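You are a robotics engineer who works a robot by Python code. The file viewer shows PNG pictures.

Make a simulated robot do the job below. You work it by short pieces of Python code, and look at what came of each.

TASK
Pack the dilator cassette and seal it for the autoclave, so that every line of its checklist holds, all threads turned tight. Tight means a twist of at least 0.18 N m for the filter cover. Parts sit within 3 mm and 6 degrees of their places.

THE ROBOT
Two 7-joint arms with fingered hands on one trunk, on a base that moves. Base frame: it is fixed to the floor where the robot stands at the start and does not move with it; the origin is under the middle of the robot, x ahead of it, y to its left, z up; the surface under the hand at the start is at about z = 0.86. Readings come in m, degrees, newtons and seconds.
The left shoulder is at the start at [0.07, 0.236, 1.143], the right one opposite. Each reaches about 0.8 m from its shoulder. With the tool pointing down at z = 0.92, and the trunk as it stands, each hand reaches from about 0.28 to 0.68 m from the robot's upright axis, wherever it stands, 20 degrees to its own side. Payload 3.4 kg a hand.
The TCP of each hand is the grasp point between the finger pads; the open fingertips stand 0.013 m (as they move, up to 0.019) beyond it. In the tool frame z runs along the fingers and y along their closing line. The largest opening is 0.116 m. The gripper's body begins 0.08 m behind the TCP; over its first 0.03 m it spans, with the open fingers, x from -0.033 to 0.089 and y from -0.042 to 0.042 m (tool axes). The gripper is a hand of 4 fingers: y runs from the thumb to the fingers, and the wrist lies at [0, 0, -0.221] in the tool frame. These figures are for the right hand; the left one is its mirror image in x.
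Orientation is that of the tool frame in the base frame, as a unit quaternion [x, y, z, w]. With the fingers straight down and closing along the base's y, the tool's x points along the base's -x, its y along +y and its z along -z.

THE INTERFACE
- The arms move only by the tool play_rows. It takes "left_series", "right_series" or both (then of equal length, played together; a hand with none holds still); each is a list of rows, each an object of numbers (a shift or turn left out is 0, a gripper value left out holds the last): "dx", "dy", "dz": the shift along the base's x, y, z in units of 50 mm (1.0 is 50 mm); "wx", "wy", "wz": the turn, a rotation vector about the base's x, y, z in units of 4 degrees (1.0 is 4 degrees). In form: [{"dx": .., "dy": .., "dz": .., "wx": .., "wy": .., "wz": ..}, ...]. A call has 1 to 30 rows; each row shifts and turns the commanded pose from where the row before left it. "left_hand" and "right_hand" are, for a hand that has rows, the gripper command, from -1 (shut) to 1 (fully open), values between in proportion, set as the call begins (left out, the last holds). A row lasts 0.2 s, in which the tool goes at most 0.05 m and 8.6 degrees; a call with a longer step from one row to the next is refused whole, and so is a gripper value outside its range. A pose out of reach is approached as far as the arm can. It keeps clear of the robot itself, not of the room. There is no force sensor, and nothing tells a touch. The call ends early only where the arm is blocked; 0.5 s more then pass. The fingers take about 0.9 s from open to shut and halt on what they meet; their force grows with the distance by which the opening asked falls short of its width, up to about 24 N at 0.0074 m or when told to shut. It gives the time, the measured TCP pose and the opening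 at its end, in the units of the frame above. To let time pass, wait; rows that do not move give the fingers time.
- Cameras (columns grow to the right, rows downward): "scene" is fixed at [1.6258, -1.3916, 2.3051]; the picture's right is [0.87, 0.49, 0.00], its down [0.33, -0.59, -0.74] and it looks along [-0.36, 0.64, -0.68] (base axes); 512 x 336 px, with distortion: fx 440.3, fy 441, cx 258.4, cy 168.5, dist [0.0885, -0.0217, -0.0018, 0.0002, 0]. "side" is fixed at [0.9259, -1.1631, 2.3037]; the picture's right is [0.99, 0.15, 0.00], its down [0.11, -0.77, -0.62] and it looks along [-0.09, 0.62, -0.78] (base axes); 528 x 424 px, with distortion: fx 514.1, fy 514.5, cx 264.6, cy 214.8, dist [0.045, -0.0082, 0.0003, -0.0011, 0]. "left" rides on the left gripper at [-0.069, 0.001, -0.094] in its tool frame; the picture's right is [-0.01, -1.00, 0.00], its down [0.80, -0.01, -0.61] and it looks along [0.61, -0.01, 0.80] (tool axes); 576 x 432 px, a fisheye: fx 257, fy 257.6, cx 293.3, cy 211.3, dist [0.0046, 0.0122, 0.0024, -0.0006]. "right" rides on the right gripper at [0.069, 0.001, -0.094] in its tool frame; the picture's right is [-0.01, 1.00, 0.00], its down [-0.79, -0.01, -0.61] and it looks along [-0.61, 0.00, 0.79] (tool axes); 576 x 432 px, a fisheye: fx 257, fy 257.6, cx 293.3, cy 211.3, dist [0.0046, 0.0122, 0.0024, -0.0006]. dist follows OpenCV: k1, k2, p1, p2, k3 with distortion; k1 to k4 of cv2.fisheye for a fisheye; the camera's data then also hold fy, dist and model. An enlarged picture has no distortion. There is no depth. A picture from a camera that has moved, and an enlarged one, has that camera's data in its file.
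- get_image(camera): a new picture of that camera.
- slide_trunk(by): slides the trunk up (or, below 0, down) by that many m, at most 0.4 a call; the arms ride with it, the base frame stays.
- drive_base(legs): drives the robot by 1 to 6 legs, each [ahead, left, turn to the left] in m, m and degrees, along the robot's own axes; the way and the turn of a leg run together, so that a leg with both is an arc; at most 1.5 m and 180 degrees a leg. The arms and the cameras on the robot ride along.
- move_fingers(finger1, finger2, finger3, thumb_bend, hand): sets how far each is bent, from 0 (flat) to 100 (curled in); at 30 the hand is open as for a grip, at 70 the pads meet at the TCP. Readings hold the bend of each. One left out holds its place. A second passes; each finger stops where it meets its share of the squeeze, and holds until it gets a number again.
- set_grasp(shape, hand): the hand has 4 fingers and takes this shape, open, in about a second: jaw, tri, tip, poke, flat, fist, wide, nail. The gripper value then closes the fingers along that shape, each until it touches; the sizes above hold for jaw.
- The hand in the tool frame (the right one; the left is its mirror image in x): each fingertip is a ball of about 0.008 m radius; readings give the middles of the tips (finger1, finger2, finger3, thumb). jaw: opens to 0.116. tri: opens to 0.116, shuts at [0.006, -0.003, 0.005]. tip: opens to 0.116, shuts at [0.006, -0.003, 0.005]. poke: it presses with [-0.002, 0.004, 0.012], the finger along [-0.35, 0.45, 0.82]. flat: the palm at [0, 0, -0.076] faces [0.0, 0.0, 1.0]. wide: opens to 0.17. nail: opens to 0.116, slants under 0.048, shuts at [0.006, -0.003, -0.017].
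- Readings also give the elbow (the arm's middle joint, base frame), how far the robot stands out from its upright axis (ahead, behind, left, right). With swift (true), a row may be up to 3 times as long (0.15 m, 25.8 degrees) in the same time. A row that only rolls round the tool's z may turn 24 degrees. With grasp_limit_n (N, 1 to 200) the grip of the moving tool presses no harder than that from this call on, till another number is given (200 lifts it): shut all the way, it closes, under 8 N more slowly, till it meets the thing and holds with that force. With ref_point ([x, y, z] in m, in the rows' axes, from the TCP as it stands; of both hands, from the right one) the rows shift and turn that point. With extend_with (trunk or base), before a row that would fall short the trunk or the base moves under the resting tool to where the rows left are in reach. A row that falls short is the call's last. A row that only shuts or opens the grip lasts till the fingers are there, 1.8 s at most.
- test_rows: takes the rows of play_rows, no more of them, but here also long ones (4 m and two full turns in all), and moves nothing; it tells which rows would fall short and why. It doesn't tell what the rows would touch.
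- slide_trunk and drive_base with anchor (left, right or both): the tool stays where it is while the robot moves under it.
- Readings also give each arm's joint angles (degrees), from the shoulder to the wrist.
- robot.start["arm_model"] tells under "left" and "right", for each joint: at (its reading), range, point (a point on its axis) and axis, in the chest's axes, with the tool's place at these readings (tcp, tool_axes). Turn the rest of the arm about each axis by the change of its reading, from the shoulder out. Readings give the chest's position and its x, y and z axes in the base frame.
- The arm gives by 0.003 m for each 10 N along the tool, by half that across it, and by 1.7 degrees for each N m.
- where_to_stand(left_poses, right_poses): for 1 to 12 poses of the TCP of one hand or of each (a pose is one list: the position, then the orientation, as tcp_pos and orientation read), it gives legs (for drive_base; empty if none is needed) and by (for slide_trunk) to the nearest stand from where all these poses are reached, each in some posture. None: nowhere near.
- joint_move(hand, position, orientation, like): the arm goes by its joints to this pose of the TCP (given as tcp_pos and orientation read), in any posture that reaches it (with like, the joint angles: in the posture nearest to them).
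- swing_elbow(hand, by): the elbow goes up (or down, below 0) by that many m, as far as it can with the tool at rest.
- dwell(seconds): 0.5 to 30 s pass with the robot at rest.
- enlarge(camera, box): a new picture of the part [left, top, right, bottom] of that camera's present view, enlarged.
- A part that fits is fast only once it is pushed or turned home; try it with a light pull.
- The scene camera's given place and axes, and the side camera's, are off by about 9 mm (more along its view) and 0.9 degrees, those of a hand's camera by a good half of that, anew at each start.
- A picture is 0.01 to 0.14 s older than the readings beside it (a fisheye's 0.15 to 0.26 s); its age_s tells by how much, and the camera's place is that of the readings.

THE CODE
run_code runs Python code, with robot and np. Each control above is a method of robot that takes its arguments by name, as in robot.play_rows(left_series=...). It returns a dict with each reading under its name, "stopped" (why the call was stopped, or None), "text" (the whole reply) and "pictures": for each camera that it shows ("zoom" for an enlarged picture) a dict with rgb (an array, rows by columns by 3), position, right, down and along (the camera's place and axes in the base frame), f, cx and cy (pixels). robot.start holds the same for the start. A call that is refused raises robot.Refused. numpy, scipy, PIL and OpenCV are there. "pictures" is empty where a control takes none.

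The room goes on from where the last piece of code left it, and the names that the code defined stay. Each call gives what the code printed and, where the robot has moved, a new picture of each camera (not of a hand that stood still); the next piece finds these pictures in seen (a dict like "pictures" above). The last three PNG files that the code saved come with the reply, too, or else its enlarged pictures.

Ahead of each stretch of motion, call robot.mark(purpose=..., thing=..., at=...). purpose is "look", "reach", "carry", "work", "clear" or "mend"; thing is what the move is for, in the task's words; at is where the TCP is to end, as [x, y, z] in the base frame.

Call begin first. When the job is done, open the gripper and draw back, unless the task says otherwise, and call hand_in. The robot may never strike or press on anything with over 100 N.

Request:
begin()

```text
The code runs in /workdir/runs/start0.
time_s: 0.0
left_tcp_pos: [0.4905, 0.2314, 1.0395]
left_orientation: [0.001, 1.0, 0.001, 0.0]
left_finger_gap: 0.116
left_shape: jaw
left_bend: [30.0, 30.0, 30.0, 30.0]
left_fingertips: [[-0.0191, 0.0666, 0.0046], [0.0184, 0.0657, 0.0053], [0.0194, -0.0662, 0.0049], [-0.0191, -0.0659, 0.0045]]
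left_joint angles: [84.0, 45.4, -60.6, 94.3, -92.7, 115.2, -42.8]
left_elbow: [0.2804, 0.4149, 1.1344]
right_tcp_pos: [0.3642, -0.1889, 1.1306]
right_orientation: [0.0, 1.0, -0.001, -0.001]
right_finger_gap: 0.1162
right_shape: jaw
right_bend: [30.0, 30.0, 30.0, 30.0]
right_fingertips: [[0.0194, 0.0661, 0.005], [-0.0192, 0.0669, 0.0051], [-0.0179, -0.0669, 0.0046], [0.0188, -0.066, 0.0054]]
right_joint angles: [-6.3, 146.5, 32.7, 114.3, -31.8, 80.9, 130.2]
right_elbow: [0.1198, -0.3721, 1.3741]
trunk travel left (down, up): [-0.65, 0.29]
robot x, y, heading: [0.0004, 0.0023, 0.1]
stands out: [0.586, 0.263, 0.489, 0.448]
chest position: [0.0022, -0.0002, 1.1431]
chest axes: [[1.0, 0.0, -0.0024], [0.0, 1.0, -0.0002], [0.0024, 0.0002, 1.0]]
at 0 s; pictures: scene, right, left, side
```

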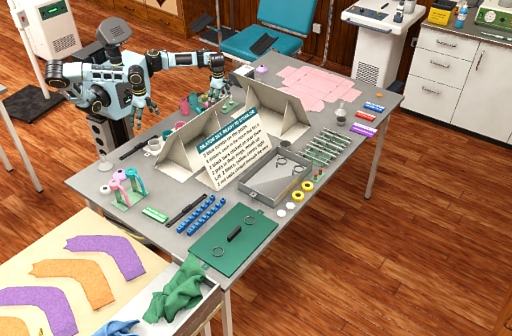

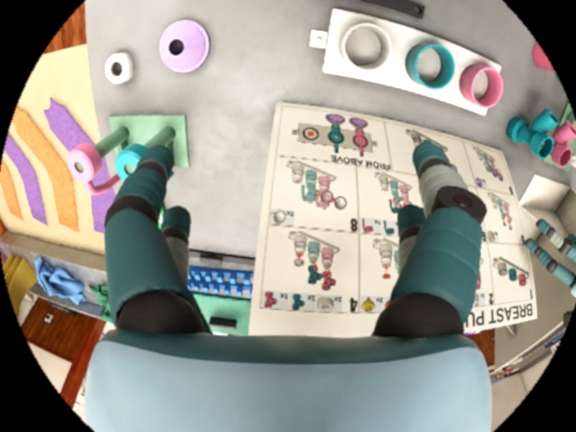

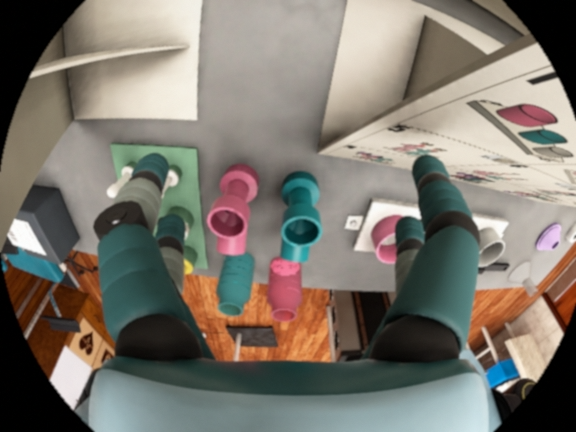

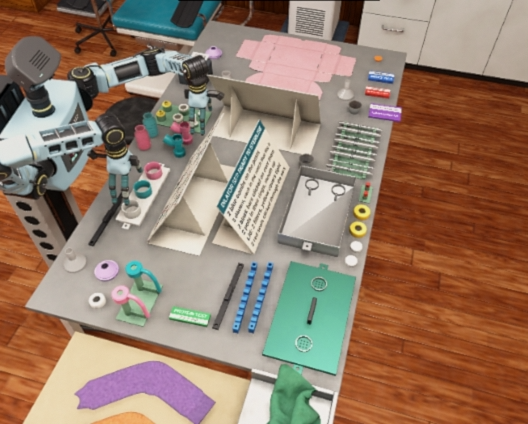

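```python
from PIL import Image
import json
print({k:v for k,v in robot.start.items() if k not in ('pictures','text')})
r=robot.enlarge(camera='scene',box=[180,100,290,195])
r2=robot.enlarge(camera='side',box=[260,110,410,280])
r3=robot.enlarge(camera='side',box=[160,240,370,390])
print({k:v for k,v in r['pictures']['zoom'].items() if k!='rgb'}, r['pictures']['zoom']['rgb'].shape)
```

```text
{'stopped': None, 'time_s': 0.0, 'left_tcp_pos': [0.4905, 0.2314, 1.0395], 'left_orientation': [0.001, 1.0, 0.001, 0.0], 'left_finger_gap': 0.116, 'left_shape': 'jaw', 'left_bend': [30.0, 30.0, 30.0, 30.0], 'left_fingertips': [[-0.0191, 0.0666, 0.0046], [0.0184, 0.0657, 0.0053], [0.0194, -0.0662, 0.0049], [-0.0191, -0.0659, 0.0045]], 'left_joint angles': [84.0, 45.4, -60.6, 94.3, -92.7, 115.2, -42.8], 'left_elbow': [0.2804, 0.4149, 1.1344], 'right_tcp_pos': [0.3642, -0.1889, 1.1306], 'right_orientation': [0.0, 1.0, -0.001, -0.001], 'right_finger_gap': 0.1162, 'right_shape': 'jaw', 'right_bend': [30.0, 30.0, 30.0, 30.0], 'right_fingertips': [[0.0194, 0.0661, 0.005], [-0.0192, 0.0669, 0.0051], [-0.0179, -0.0669, 0.0046], [0.0188, -0.066, 0.0054]], 'right_joint angles': [-6.3, 146.5, 32.7, 114.3, -31.8, 80.9, 130.2], 'right_elbow': [0.1198, -0.3721, 1.3741], 'trunk travel left (down, up)': [-0.65, 0.29], 'robot x, y, heading': [0.0004, 0.0023, 0.1], 'stands out': [0.586, 0.263, 0.489, 0.448], 'chest position': [0.0022, -0.0002, 1.1431], 'chest axes': [[1.0, 0.0, -0.0024], [0.0, 1.0, -0.0002], [0.0024, 0.0002, 1.0]], 'arm_model': {'left': {'at': [83.97, 45.42, -60.63, 94.32, -92.7, 115.22, -42.81], 'range': [[-66.0, 170.0], [-23.0, 147.0], [-147.0, 147.0], [2.0, 144.0], [-164.0, 164.0], [-115.0, 115.0], [-172.0, 172.0]], 'point': [[0.0673, 0.169, 0.0003], [0.0673, 0.2359, 0.0003], [0.1245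, 0.2943, -0.0056], [0.2774, 0.4131, -0.0072], [0.3583, 0.3677, 0.0332], [0.4849, 0.2308, 0.1216], [0.4851, 0.2308, 0.0666]], 'axis': [[0.0, -1.0, -0.0002], [0.1026, -0.0002, 0.9947], [-0.6982, -0.7123, 0.0719], [0.258, -0.3441, -0.9028], [-0.6133, 0.6637, -0.4282], [0.7335, 0.6796, 0.0028], [-0.0037, -0.0001, 1.0]], 'slides': [False, False, False, False, False, False, False], 'tcp': [0.4857, 0.2308, -0.0998], 'tool_axes': [[-1.0, -0.0001, -0.0037], [-0.0001, 1.0, 0.0001], [0.0037, 0.0001, -1.0]]}, 'right': {'at': [-6.31, 146.54, 32.65, 114.32, -31.83, 80.91, 130.16], 'range': [[-66.0, 170.0], [-23.0, 147.0], [-147.0, 147.0], [2.0, 144.0], [-164.0, 164.0], [-115.0, 115.0], [-172.0, 172.0]], 'point': [[0.0673, -0.1694, 0.0002], [0.0673, -0.2363, 0.0002], [0.0746, -0.2816, 0.0683], [0.1167, -0.3742, 0.2329], [0.2026, -0.3215, 0.242], [0.3585, -0.1899, 0.2101], [0.3587, -0.1899, 0.1551]], 'axis': [[0.0, -1.0, -0.0002], [-0.9942, 0.0, 0.1076], [0.0897, -0.5515, 0.8293], [-0.4865, 0.7023, 0.5197], [0.755, 0.6373, -0.1544], [-0.6452, 0.764, -0.0016], [0.0038, 0.0012, -1.0]], 'slides': [False, False, False, False, False, False, False], 'tcp': [0.3593, -0.1897, -0.0113], 'tool_axes': [[-1.0, -0.0003, -0.0038], [-0.0003, 1.0, 0.0012], [0.0038, 0.0012, -1.0]]}}}
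{'position': array([ 1.6258, -1.3916,  2.3051]), 'right': array([0.8704, 0.4923, 0.    ]), 'down': array([ 0.3331, -0.5889, -0.7364]), 'along': array([-0.3625,  0.6409, -0.6766]), 'f': 1548.5, 'cx': 337.9, 'cy': 239.7, 'age_s': 0.107} (333, 512, 3)
at 0 s; pictures: 002_zoom.png, 003_zoom.png, 004_zoom.png
```

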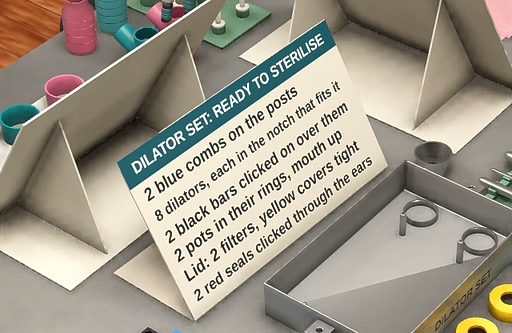

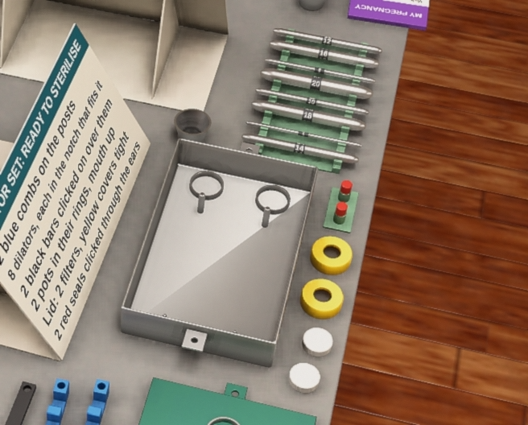

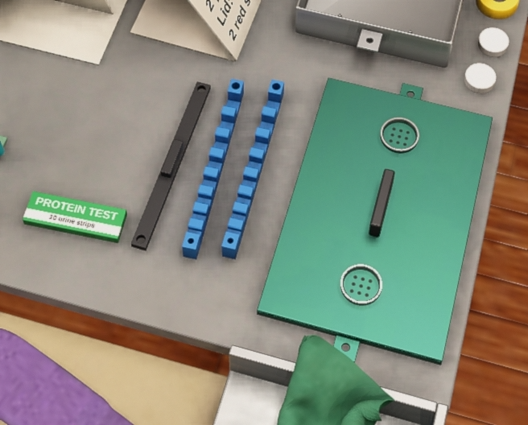

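```python
import cv2, os
def save(p,name,scale=1):
    im=Image.fromarray(p['rgb'])
    if scale!=1: im=im.resize((int(im.width*scale),int(im.height*scale)),Image.LANCZOS)
    im.save(name)
S0=dict(robot.start['pictures'])
for k,v in S0.items(): print(k,{a:b for a,b in v.items() if a!='rgb'})
save(S0['scene'],'a.png',2.5)
save(S0['side'],'b.png',2.5)
z=robot.enlarge(camera='side',box=[60,140,200,280])['pictures']['zoom']; save(z,'c.png',2)
```

```text
scene {'position': array([ 1.6258, -1.3916,  2.3051]), 'right': array([0.8704, 0.4923, 0.    ]), 'down': array([ 0.3331, -0.5889, -0.7364]), 'along': array([-0.3625,  0.6409, -0.6766]), 'f': 440.3, 'cx': 258.4, 'cy': 168.5, 'fy': 441.0, 'dist': array([ 0.0885, -0.0217, -0.0018,  0.0002,  0.    ]), 'model': 'radial', 'age_s': 0.107}
right {'position': array([ 0.2959, -0.1882,  1.2252]), 'right': array([9.e-03, 1.e+00, 1.e-04]), 'down': array([ 0.7959, -0.0072,  0.6053]), 'along': array([ 0.6053, -0.0055, -0.7959]), 'f': 257.0, 'cx': 293.3, 'cy': 211.3, 'fy': 257.6, 'dist': array([ 0.0046,  0.0122,  0.0024, -0.0006]), 'model': 'fisheye', 'age_s': 0.222}
left {'position': array([0.5602, 0.2312, 1.134 ]), 'right': array([ 0.0084, -1.    , -0.0012]), 'down': array([-0.7949, -0.0074,  0.6068]), 'along': array([-0.6067, -0.0041, -0.7949]), 'f': 257.0, 'cx': 293.3, 'cy': 211.3, 'fy': 257.6, 'dist': array([ 0.0046,  0.0122,  0.0024, -0.0006]), 'model': 'fisheye', 'age_s': 0.234}
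side {'position': array([ 0.9259, -1.1631,  2.3037]), 'right': array([0.9893, 0.1462, 0.    ]), 'down': array([ 0.1142, -0.773 , -0.6241]), 'along': array([-0.0912,  0.6174, -0.7814]), 'f': 514.1, 'cx': 264.6, 'cy': 214.8, 'fy': 514.5, 'dist': array([ 0.045 , -0.0082,  0.0003, -0.0011,  0.    ]), 'model': 'radial', 'age_s': 0.066}
at 0 s; pictures: a.png, b.png, c.png
```

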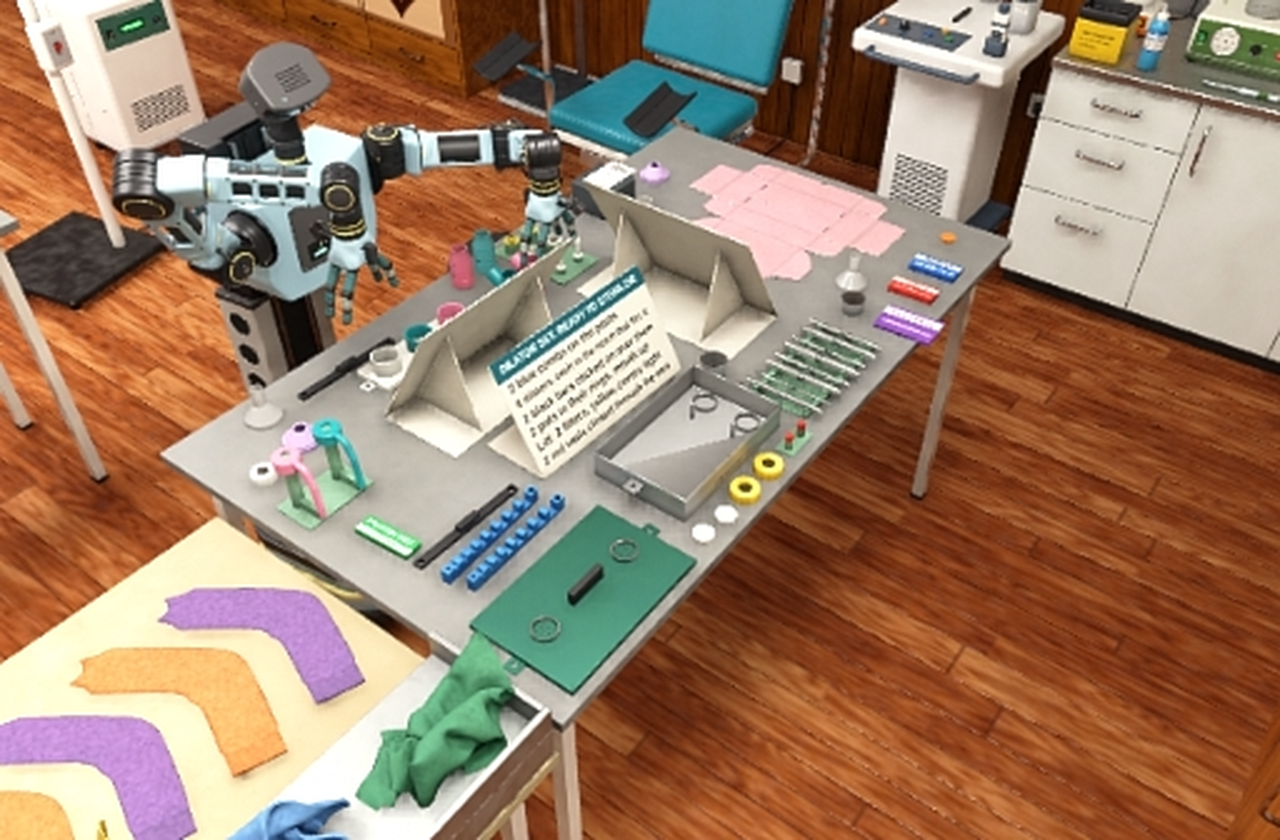

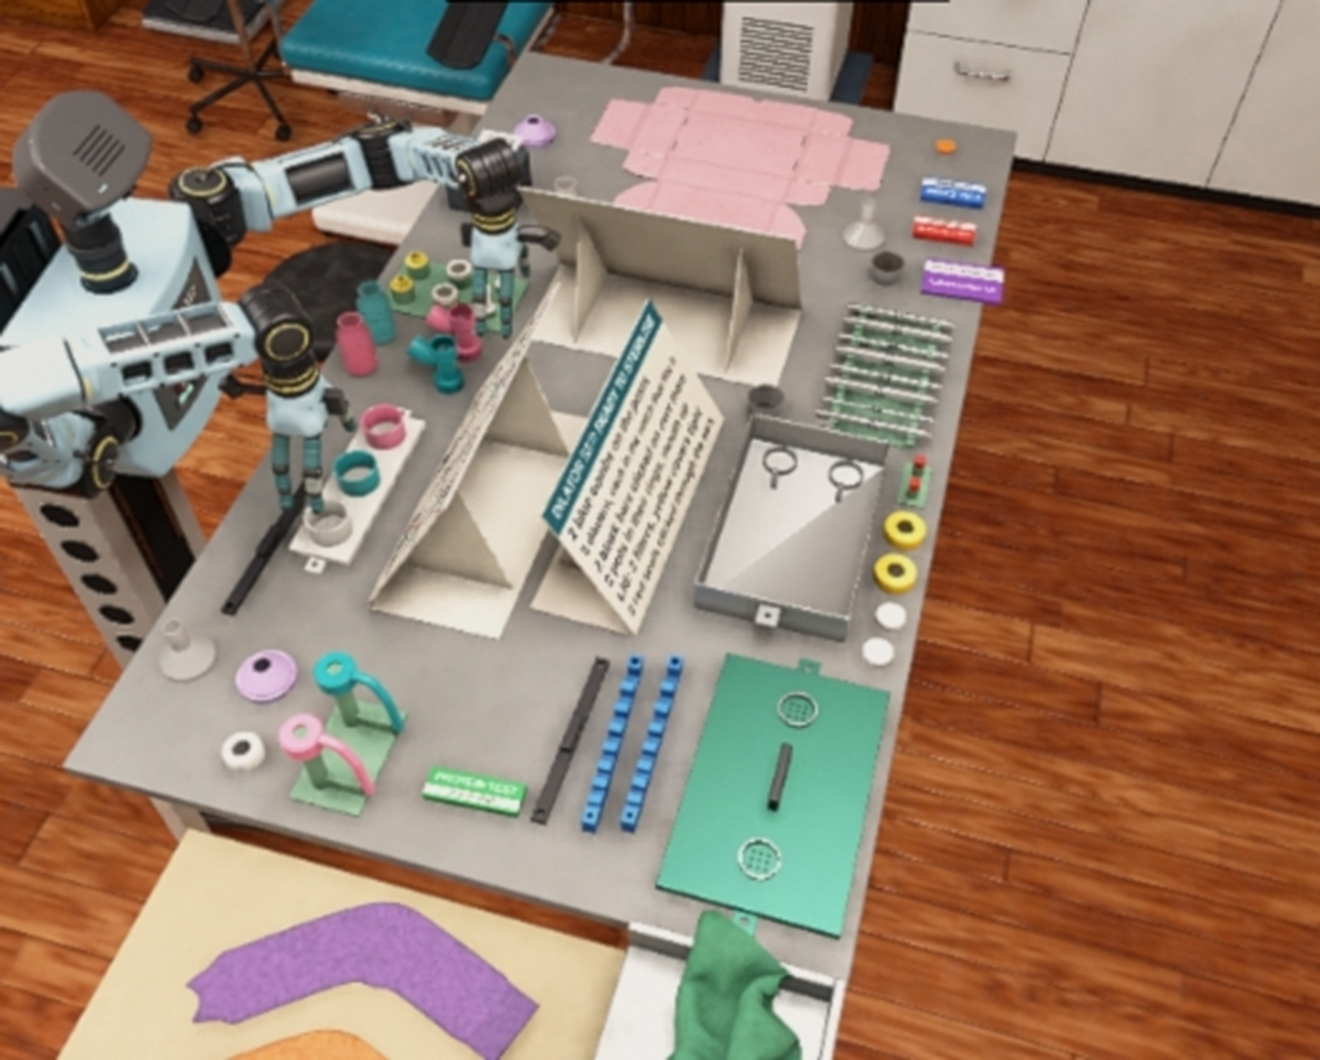

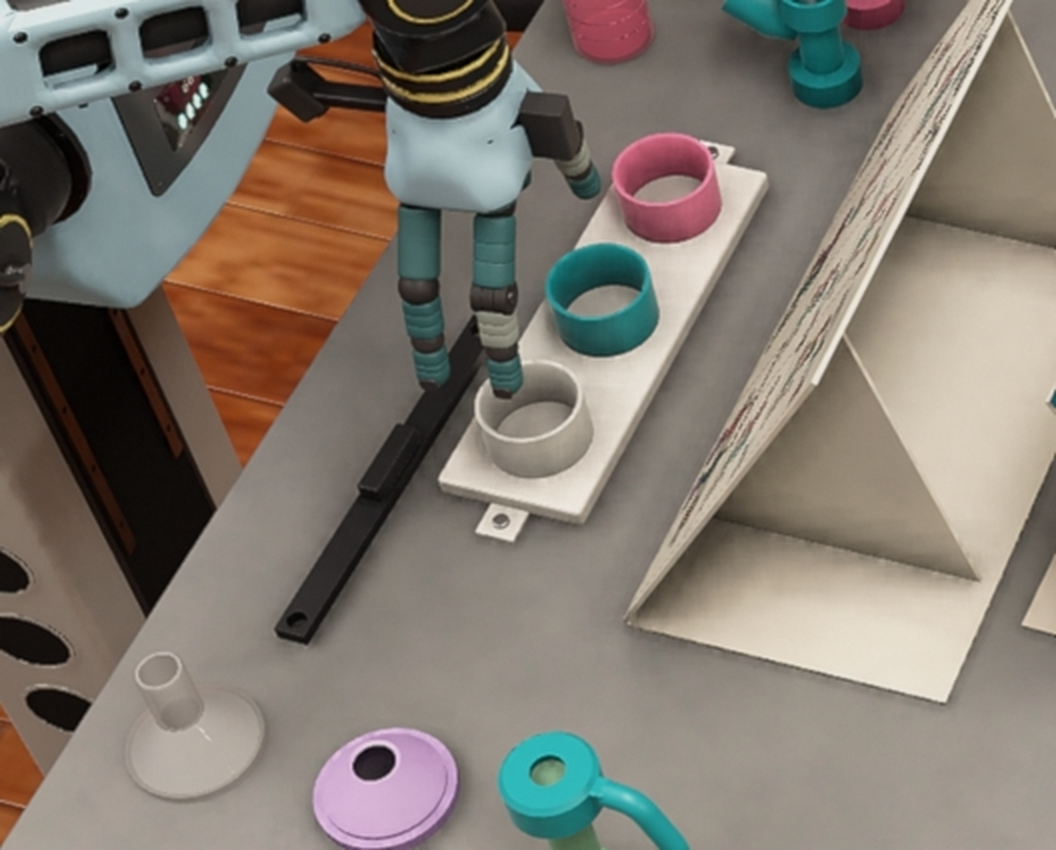

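```python
from scipy.spatial.transform import Rotation as Rot
def Rm(p): return np.array([p['right'],p['down'],p['along']])
def K(p): return np.array([[p['f'],0,p['cx']],[0,p.get('fy',p['f']),p['cy']],[0,0,1.]])
def ray(p,uv):
    uv=np.array(uv,float).reshape(-1,1,2)
    if p.get('model')=='fisheye': n=cv2.fisheye.undistortPoints(uv,K(p),np.array(p['dist'],float)).reshape(-1,2)
    elif p.get('model')=='radial': n=cv2.undistortPoints(uv,K(p),np.array(p['dist'],float)).reshape(-1,2)
    else: n=(uv.reshape(-1,2)-[p['cx'],p['cy']])/p['f']
    d=np.c_[n,np.ones(len(n))]@Rm(p)
    d/=np.linalg.norm(d,axis=1,keepdims=True)
    return d
def onz(p,uv,z):
    d=ray(p,uv); o=np.array(p['position'])
    return (o+d*((z-o[2])/d[:,2])[:,None]).squeeze()
def proj(p,X):
    X=np.array(X,float).reshape(-1,3); c=(X-np.array(p['position']))@Rm(p).T
    if p.get('model')=='fisheye':
        r=np.hypot(c[:,0],c[:,1]); th=np.arctan2(r,c[:,2]); k=p['dist']
        td=th*(1+k[0]*th**2+k[1]*th**4+k[2]*th**6+k[3]*th**8)
        n=c[:,:2]*(td/np.maximum(r,1e-9))[:,None]
    else:
        n=c[:,:2]/c[:,2:]
        if p.get('model')=='radial':
            k1,k2,p1,p2,k3=p['dist']; x,y=n[:,0],n[:,1]; r2=x*x+y*y; s=1+k1*r2+k2*r2**2+k3*r2**3
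            n=np.c_[x*s+2*p1*x*y+p2*(r2+2*x*x), y*s+p1*(r2+2*y*y)+2*p2*x*y]
    return n*[p['f'],p.get('fy',p['f'])]+[p['cx'],p['cy']]
def tri(obs):
    A=np.zeros((3,3));b=np.zeros(3);L=[]
    for p,uv in obs:
        d=ray(p,uv)[0];o=np.array(p['position']);M=np.eye(3)-np.outer(d,d);A+=M;b+=M@o;L.append((M,o))
    X=np.linalg.solve(A,b)
    return X,[float(np.linalg.norm(M@(X-o))) for M,o in L]
def ortho(p,x0,x1,y0,y1,z,res,name=None,grid=0.1):
    # picture up = +x, left = +y
    xs=np.arange(x1,x0,-res); ys=np.arange(y1,y0,-res)
    XX,YY=np.meshgrid(xs,ys,indexing='ij')
    P=np.c_[XX.ravel(),YY.ravel(),np.full(XX.size,z)]
    uv=proj(p,P).reshape(XX.shape+(2,)).astype(np.float32)
    im=cv2.remap(np.ascontiguousarray(p['rgb']),uv[...,0],uv[...,1],cv2.INTER_CUBIC)
    if grid:
        for x in np.arange(np.ceil(x0/grid)*grid,x1,grid):
            r=int(round((x1-x)/res)); ov=im.copy(); cv2.line(ov,(0,r),(im.shape[1],r),(255,255,0),1); im=cv2.addWeighted(ov,.35,im,.65,0); cv2.putText(im,'%.2f'%x,(2,r-2),0,0.4,(255,255,255),1)
        for y in np.arange(np.ceil(y0/grid)*grid,y1,grid):
            c=int(round((y1-y)/res)); ov=im.copy(); cv2.line(ov,(c,0),(c,im.shape[0]),(255,255,0),1); im=cv2.addWeighted(ov,.35,im,.65,0); cv2.putText(im,'%.2f'%y,(c+2,12),0,0.4,(255,255,255),1)
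    if name: Image.fromarray(im).save(name)
    return im
np.set_printoptions(precision=4,suppress=True,linewidth=160)
sc,sd=S0['scene'],S0['side']
for n,a,b in [('c1',(161,456),(65,767)),('c2',(677,124),(527,54)),('c3',(1012,242),(1017,132))]:
    print(n,tri([(sc,np.array(a)/2.5),(sd,np.array(b)/2.5)]))
ortho(sc,-1.5,2.5,-1.6,3.0,0,0.004,'a.png',0.5)
ortho(sd,-1.5,2.5,-1.6,3.0,0,0.004,'b.png',0.5)
ortho(sd,0.0,1.4,-0.9,1.2,0.86,0.0016,'c.png',0.1)
```

```text
c1 (array([ 0.0193, -0.4704,  0.7656]), [0.019819410467662398, 0.01981941046766217])
c2 (array([0.3084, 1.1348, 0.8506]), [0.03225829256610793, 0.03225829256610791])
c3 (array([1.2799, 1.0304, 0.8354]), [0.03250672881092837, 0.03250672881092867])
at 0 s; pictures: a.png, b.png, c.png
```

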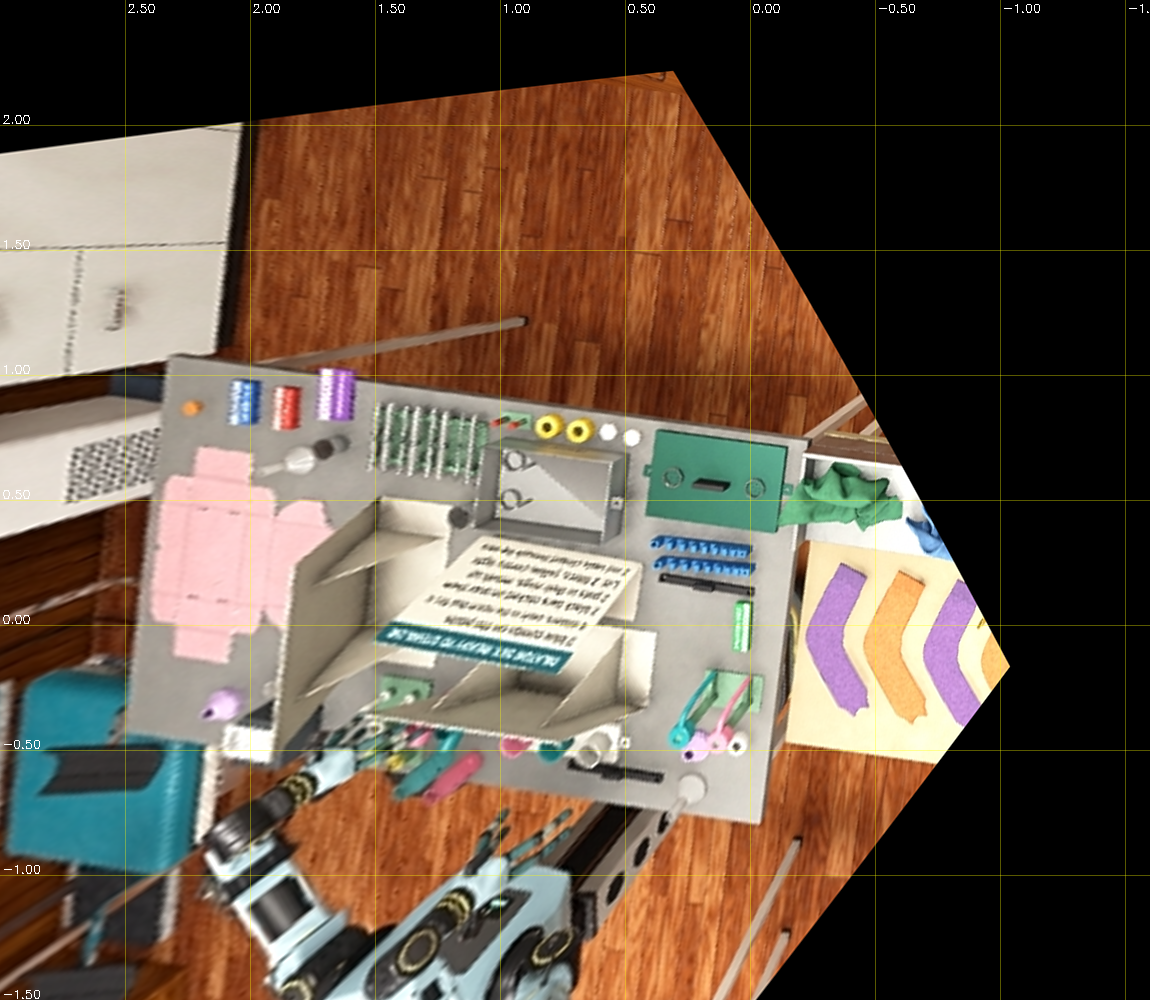

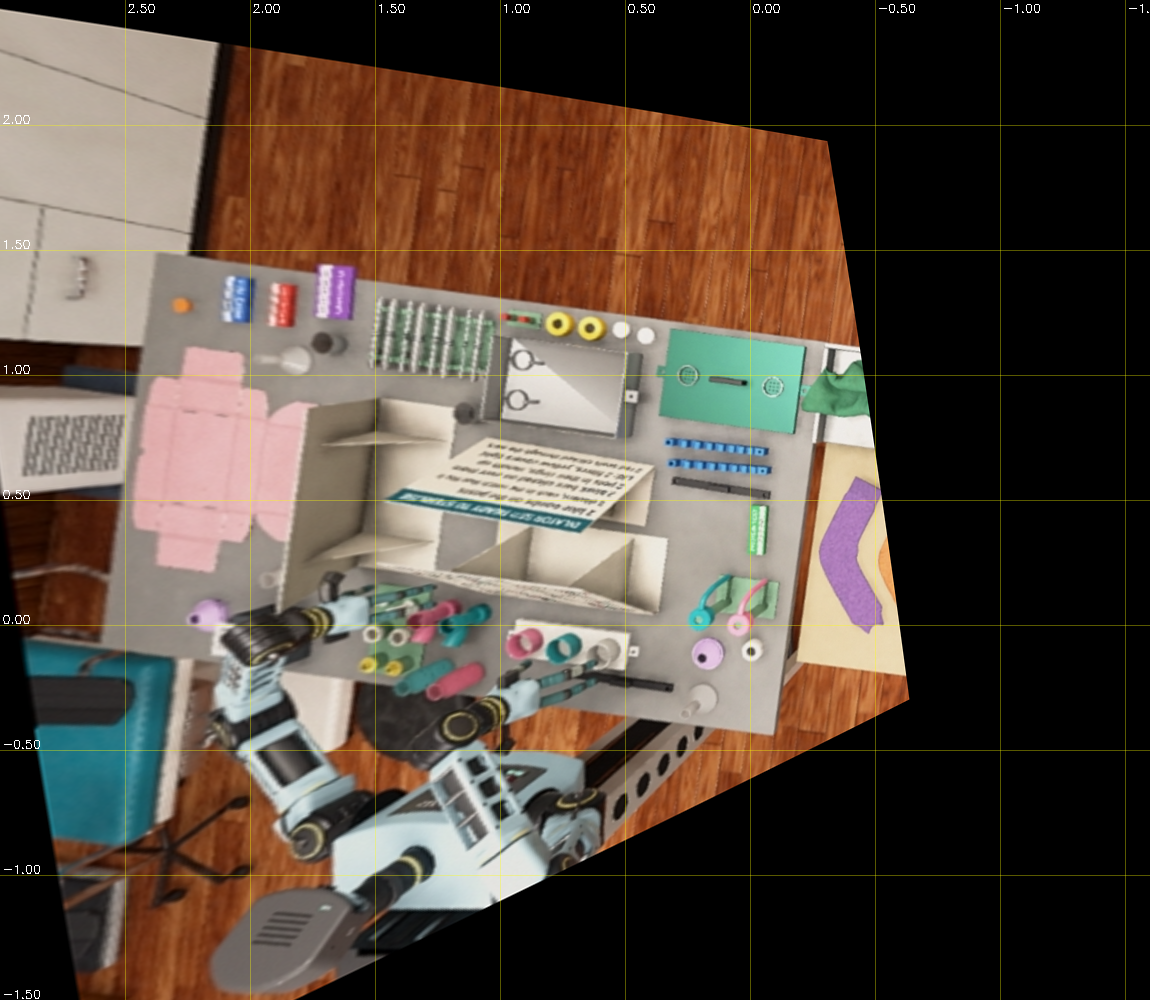

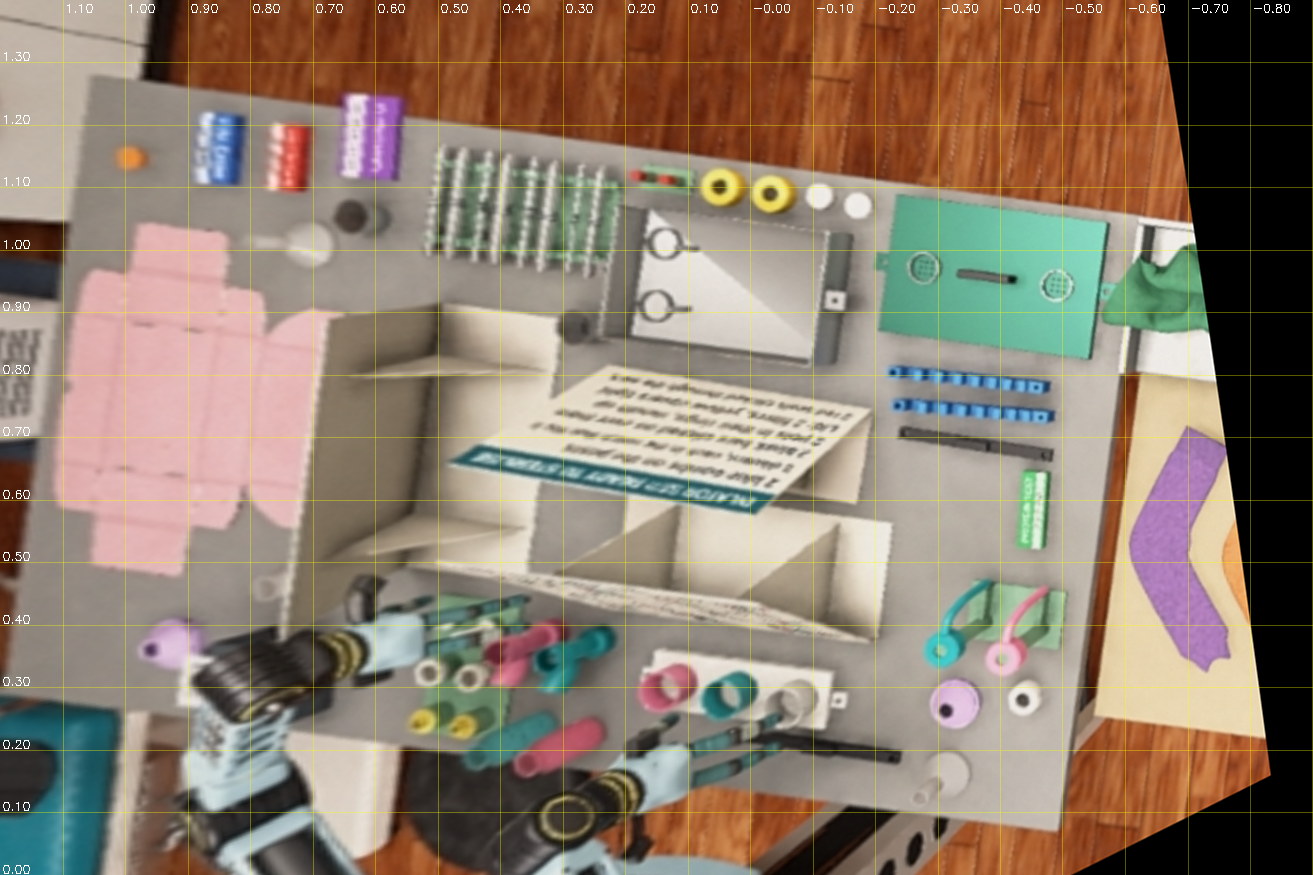

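```python
z1=robot.enlarge(camera='scene',box=[130,0,330,130])['pictures']['zoom']; save(z1,'a.png',2.4)
z2=robot.enlarge(camera='side',box=[40,0,260,170])['pictures']['zoom']; save(z2,'b.png',2.4)
save(S0['left'],'c.png',2.2)
```

```text
at 0 s; pictures: a.png, b.png, c.png
```

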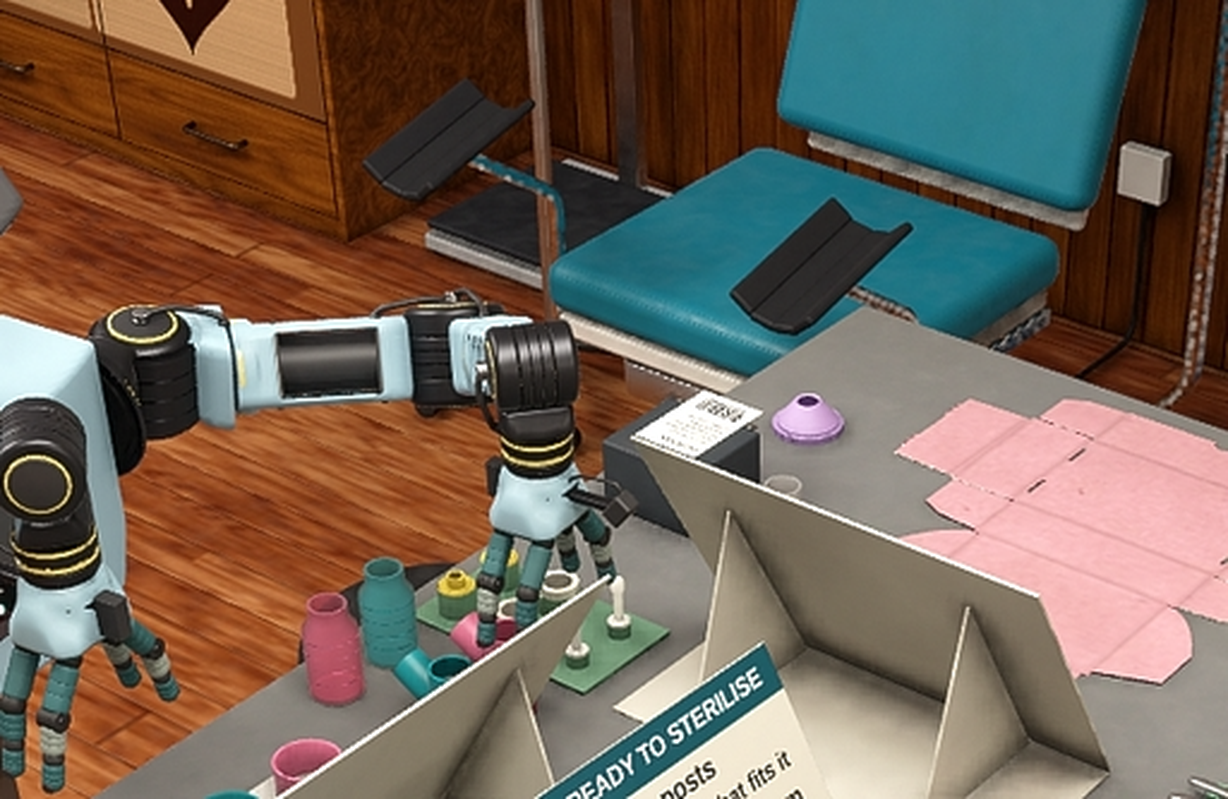

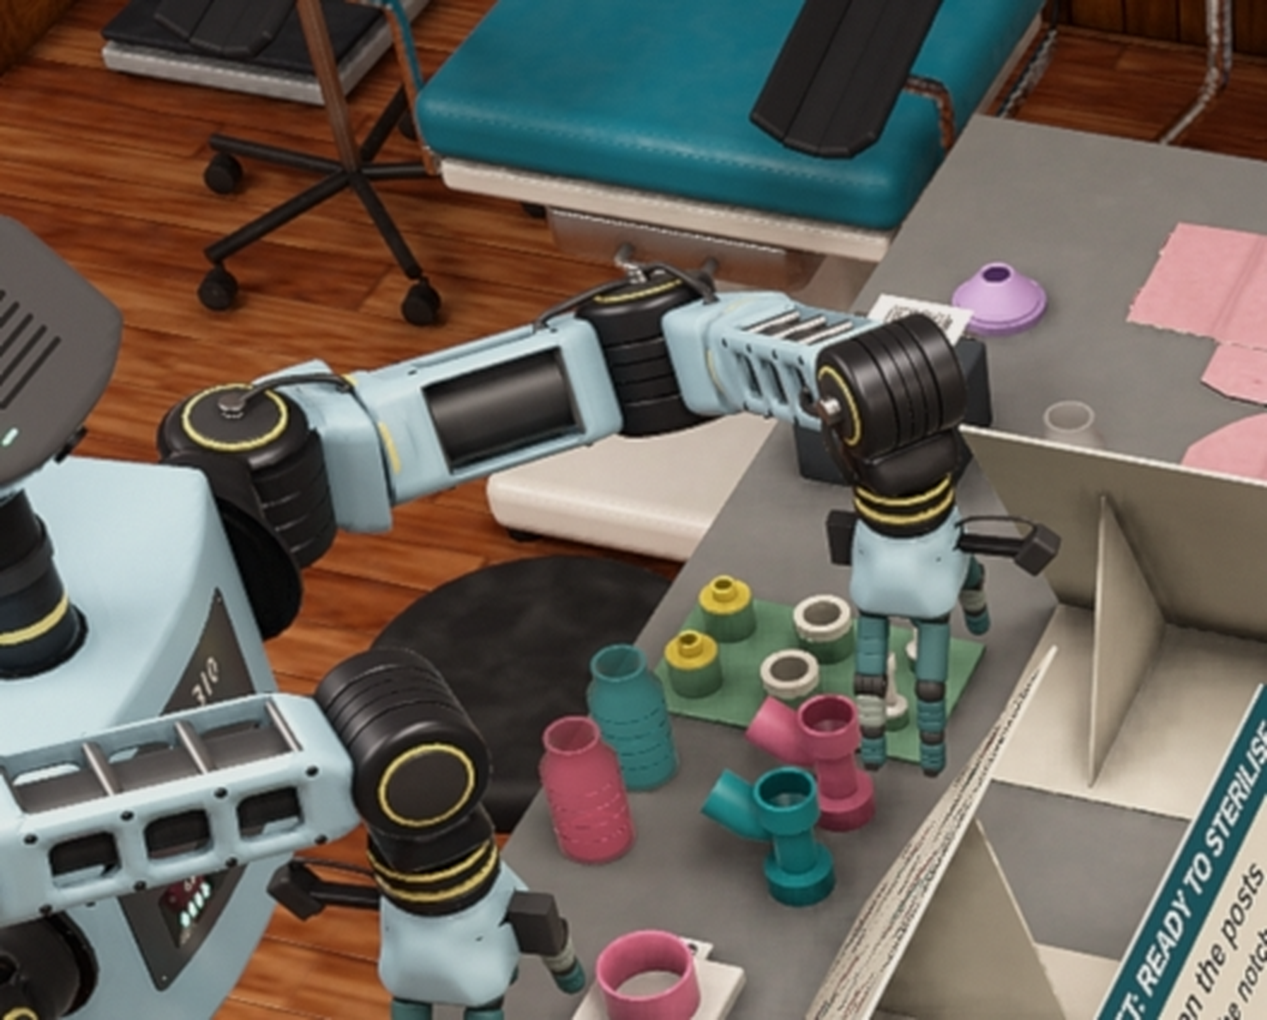

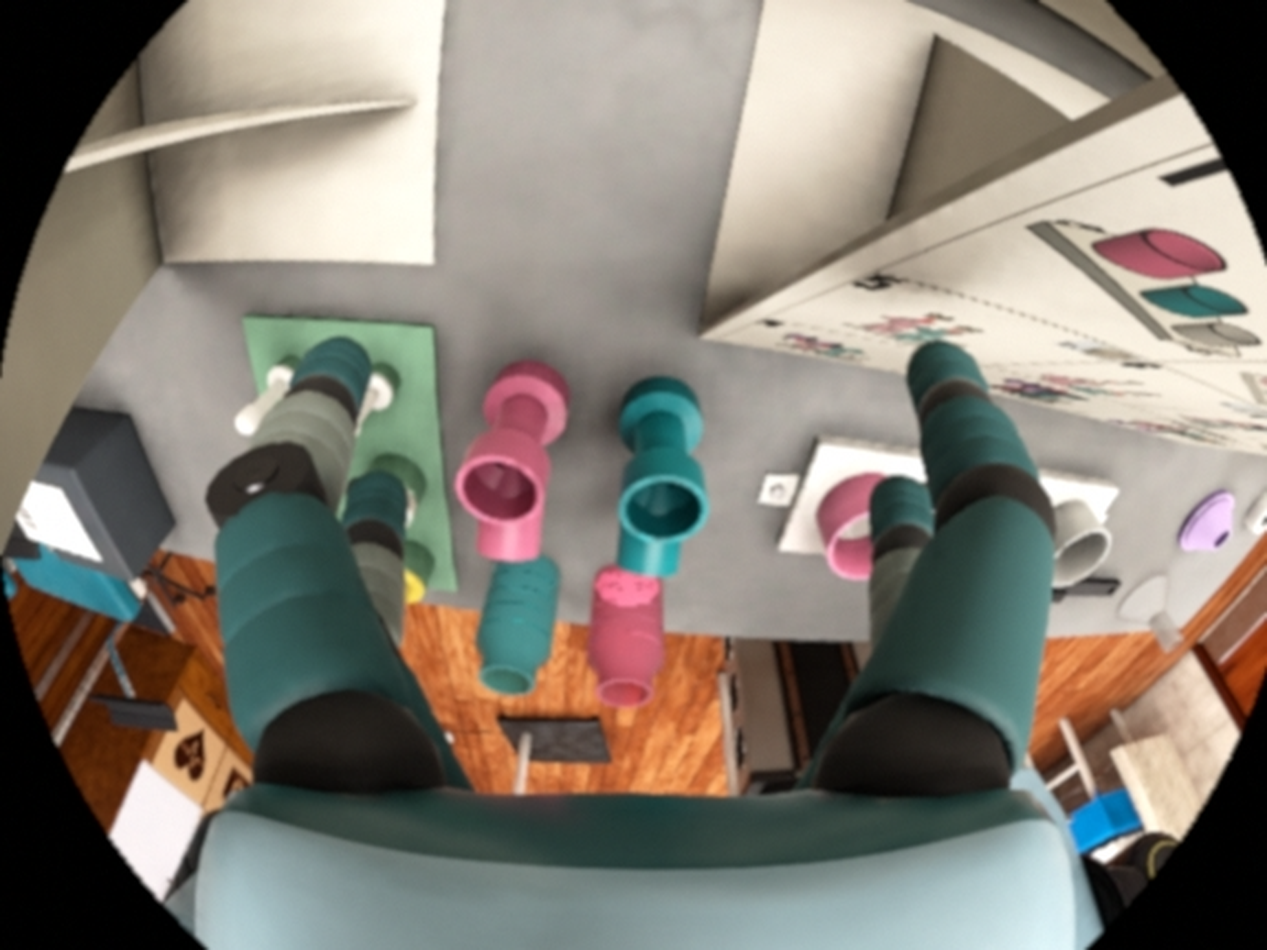

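```python
save(S0['right'],'a.png',2.2)
z1=robot.enlarge(camera='scene',box=[0,0,170,220])['pictures']['zoom']; save(z1,'b.png',3)
z2=robot.enlarge(camera='scene',box=[0,190,260,336])['pictures']['zoom']; save(z2,'c.png',2.4)
```

```text
at 0 s; pictures: a.png, b.png, c.png
```

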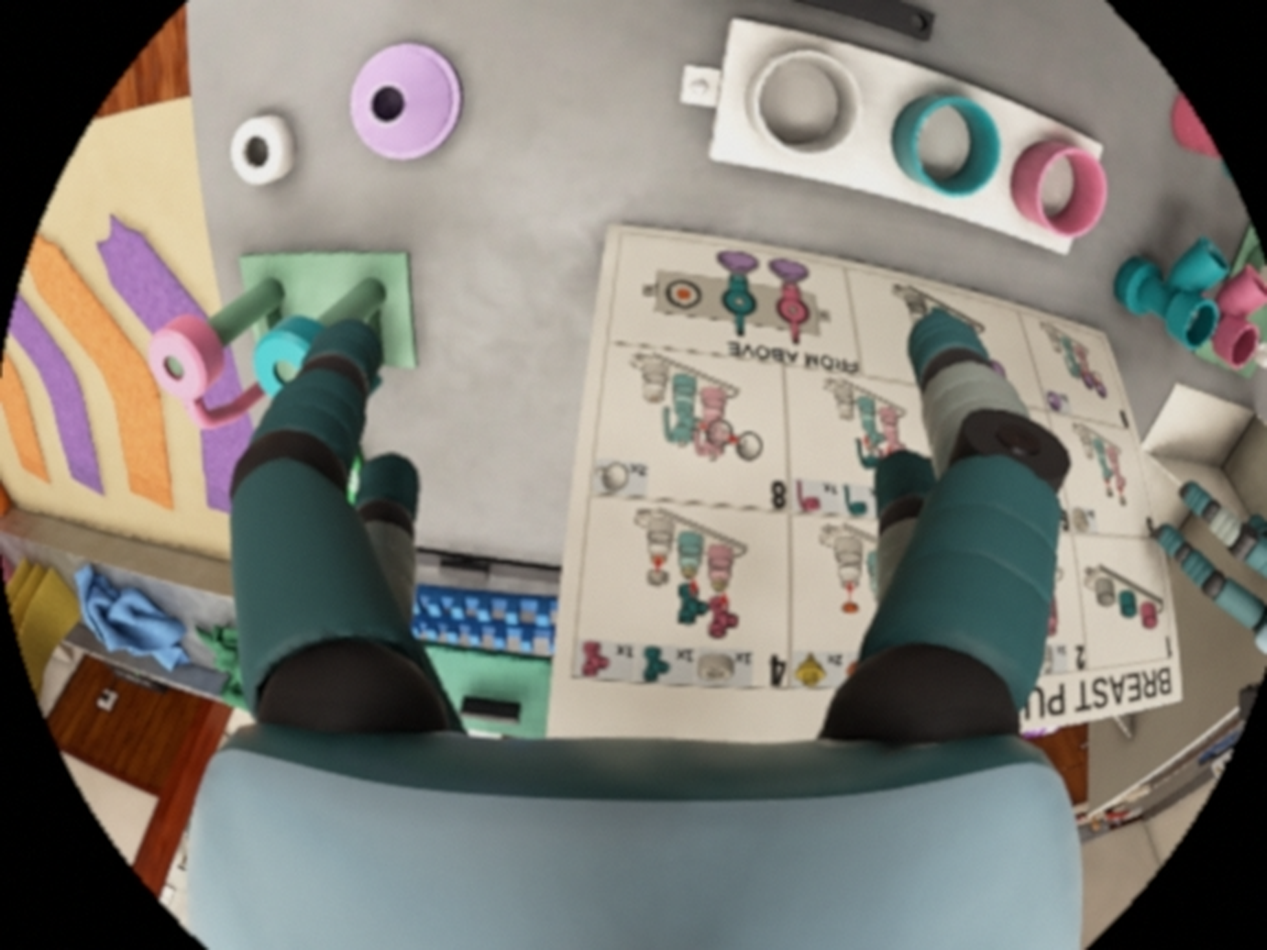

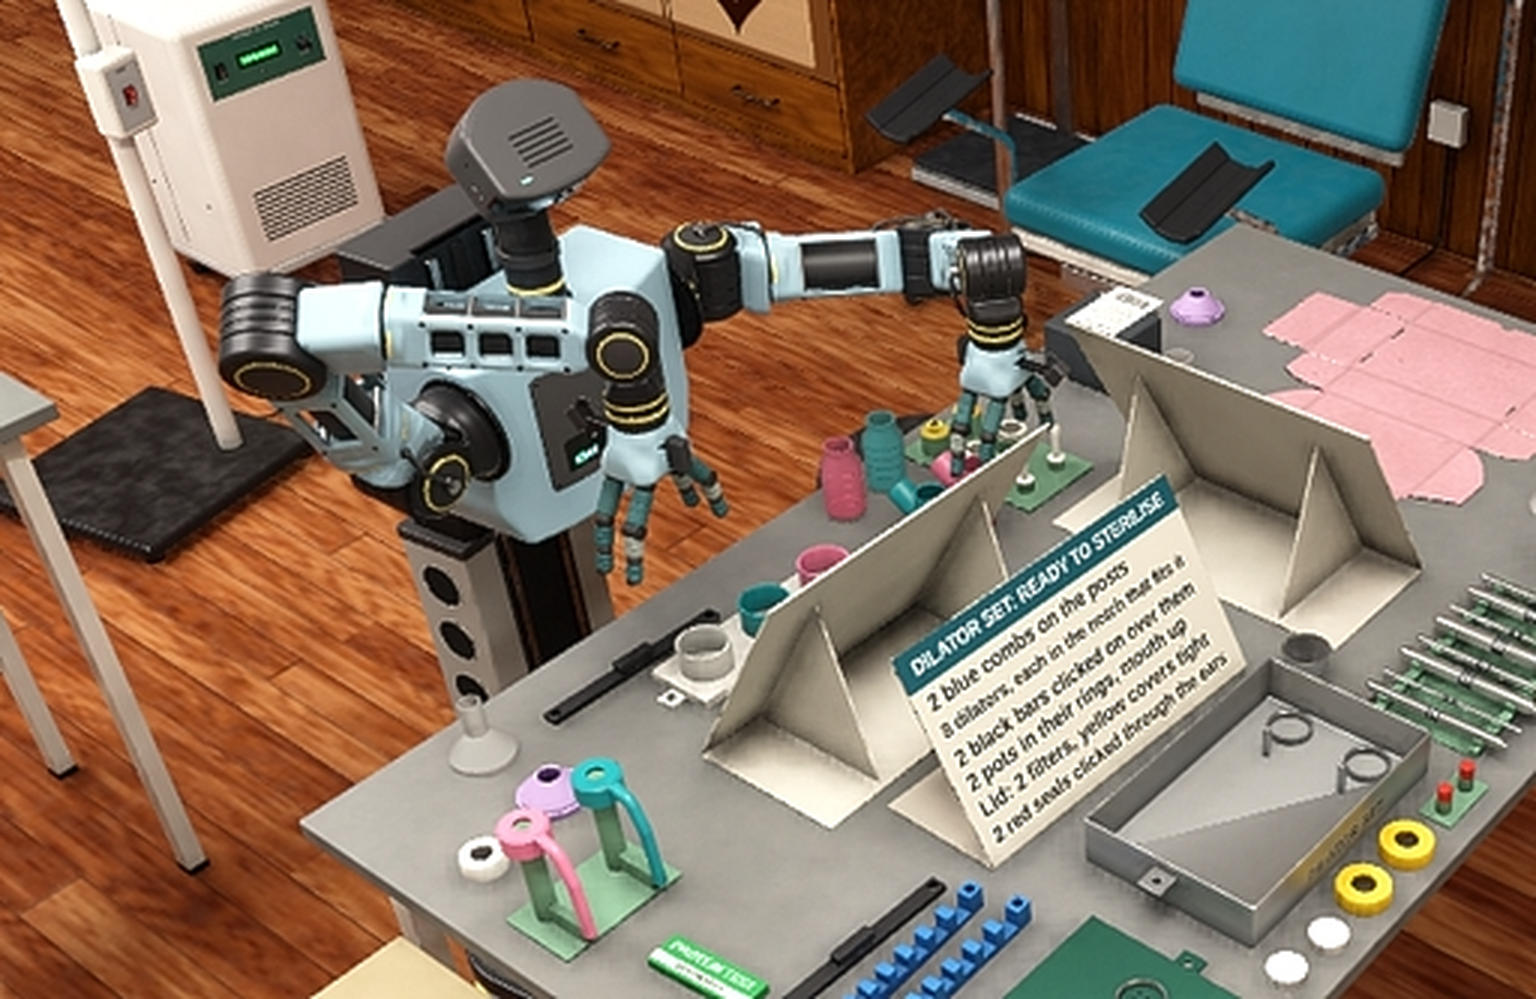

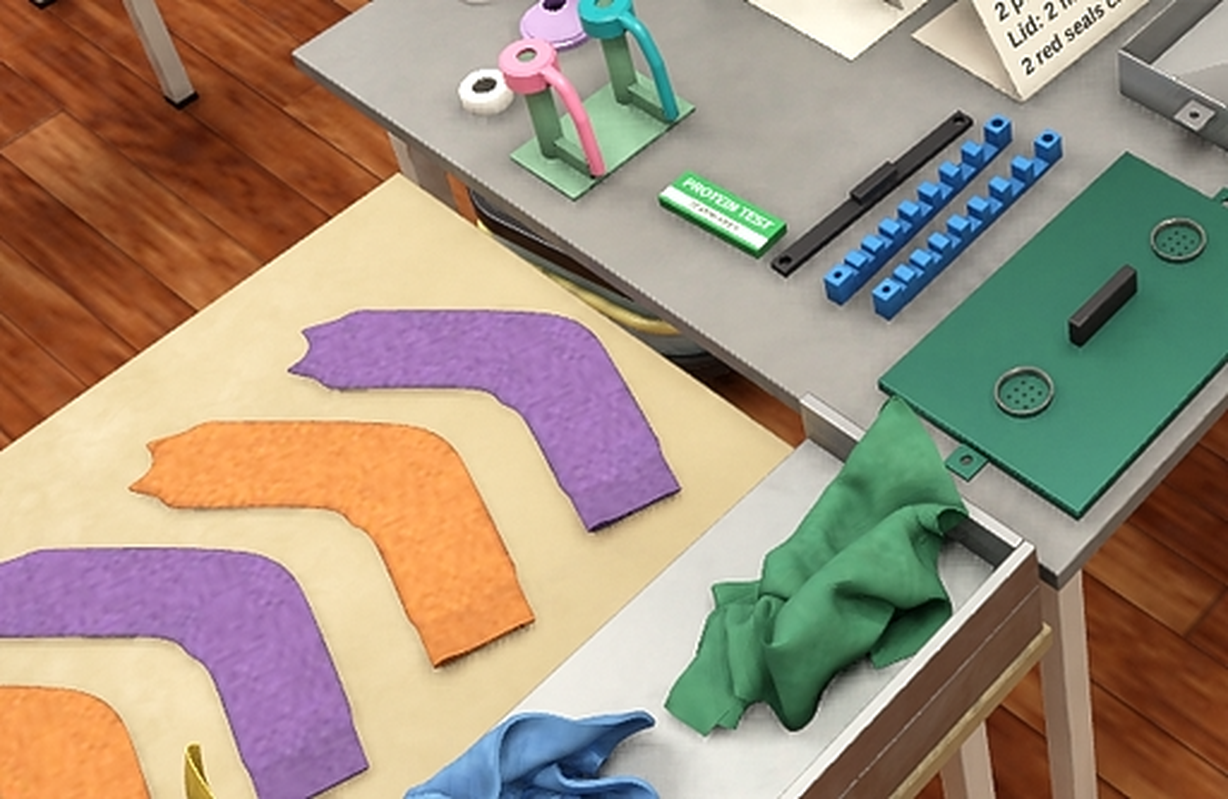

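```python
def zoom(cam,X,w,name=None,scale=2,base=None):
    p=base if base is not None else S0[cam]
    u,v=proj(p,X)[0]; H,W=p['rgb'].shape[:2]; h=w*H/W
    l=min(max(u-w/2,0),W-w); t=min(max(v-h/2,0),H-h)
    z=robot.enlarge(camera=cam,box=[int(l),int(t),int(l+w),int(t+h)])['pictures']['zoom']
    if name: save(z,name,scale)
    return z
Z={}
Z['sd_comb']=zoom('side',[0.75,-0.35,0.87],88,'a.png',2.2)
Z['sc_comb']=zoom('scene',[0.75,-0.35,0.87],86,'b.png',2.2)
Z['sd_cas']=zoom('side',[0.96,0.03,0.88],110,'c.png',2.2)
```

```text
at 0 s; pictures: a.png, b.png, c.png
```

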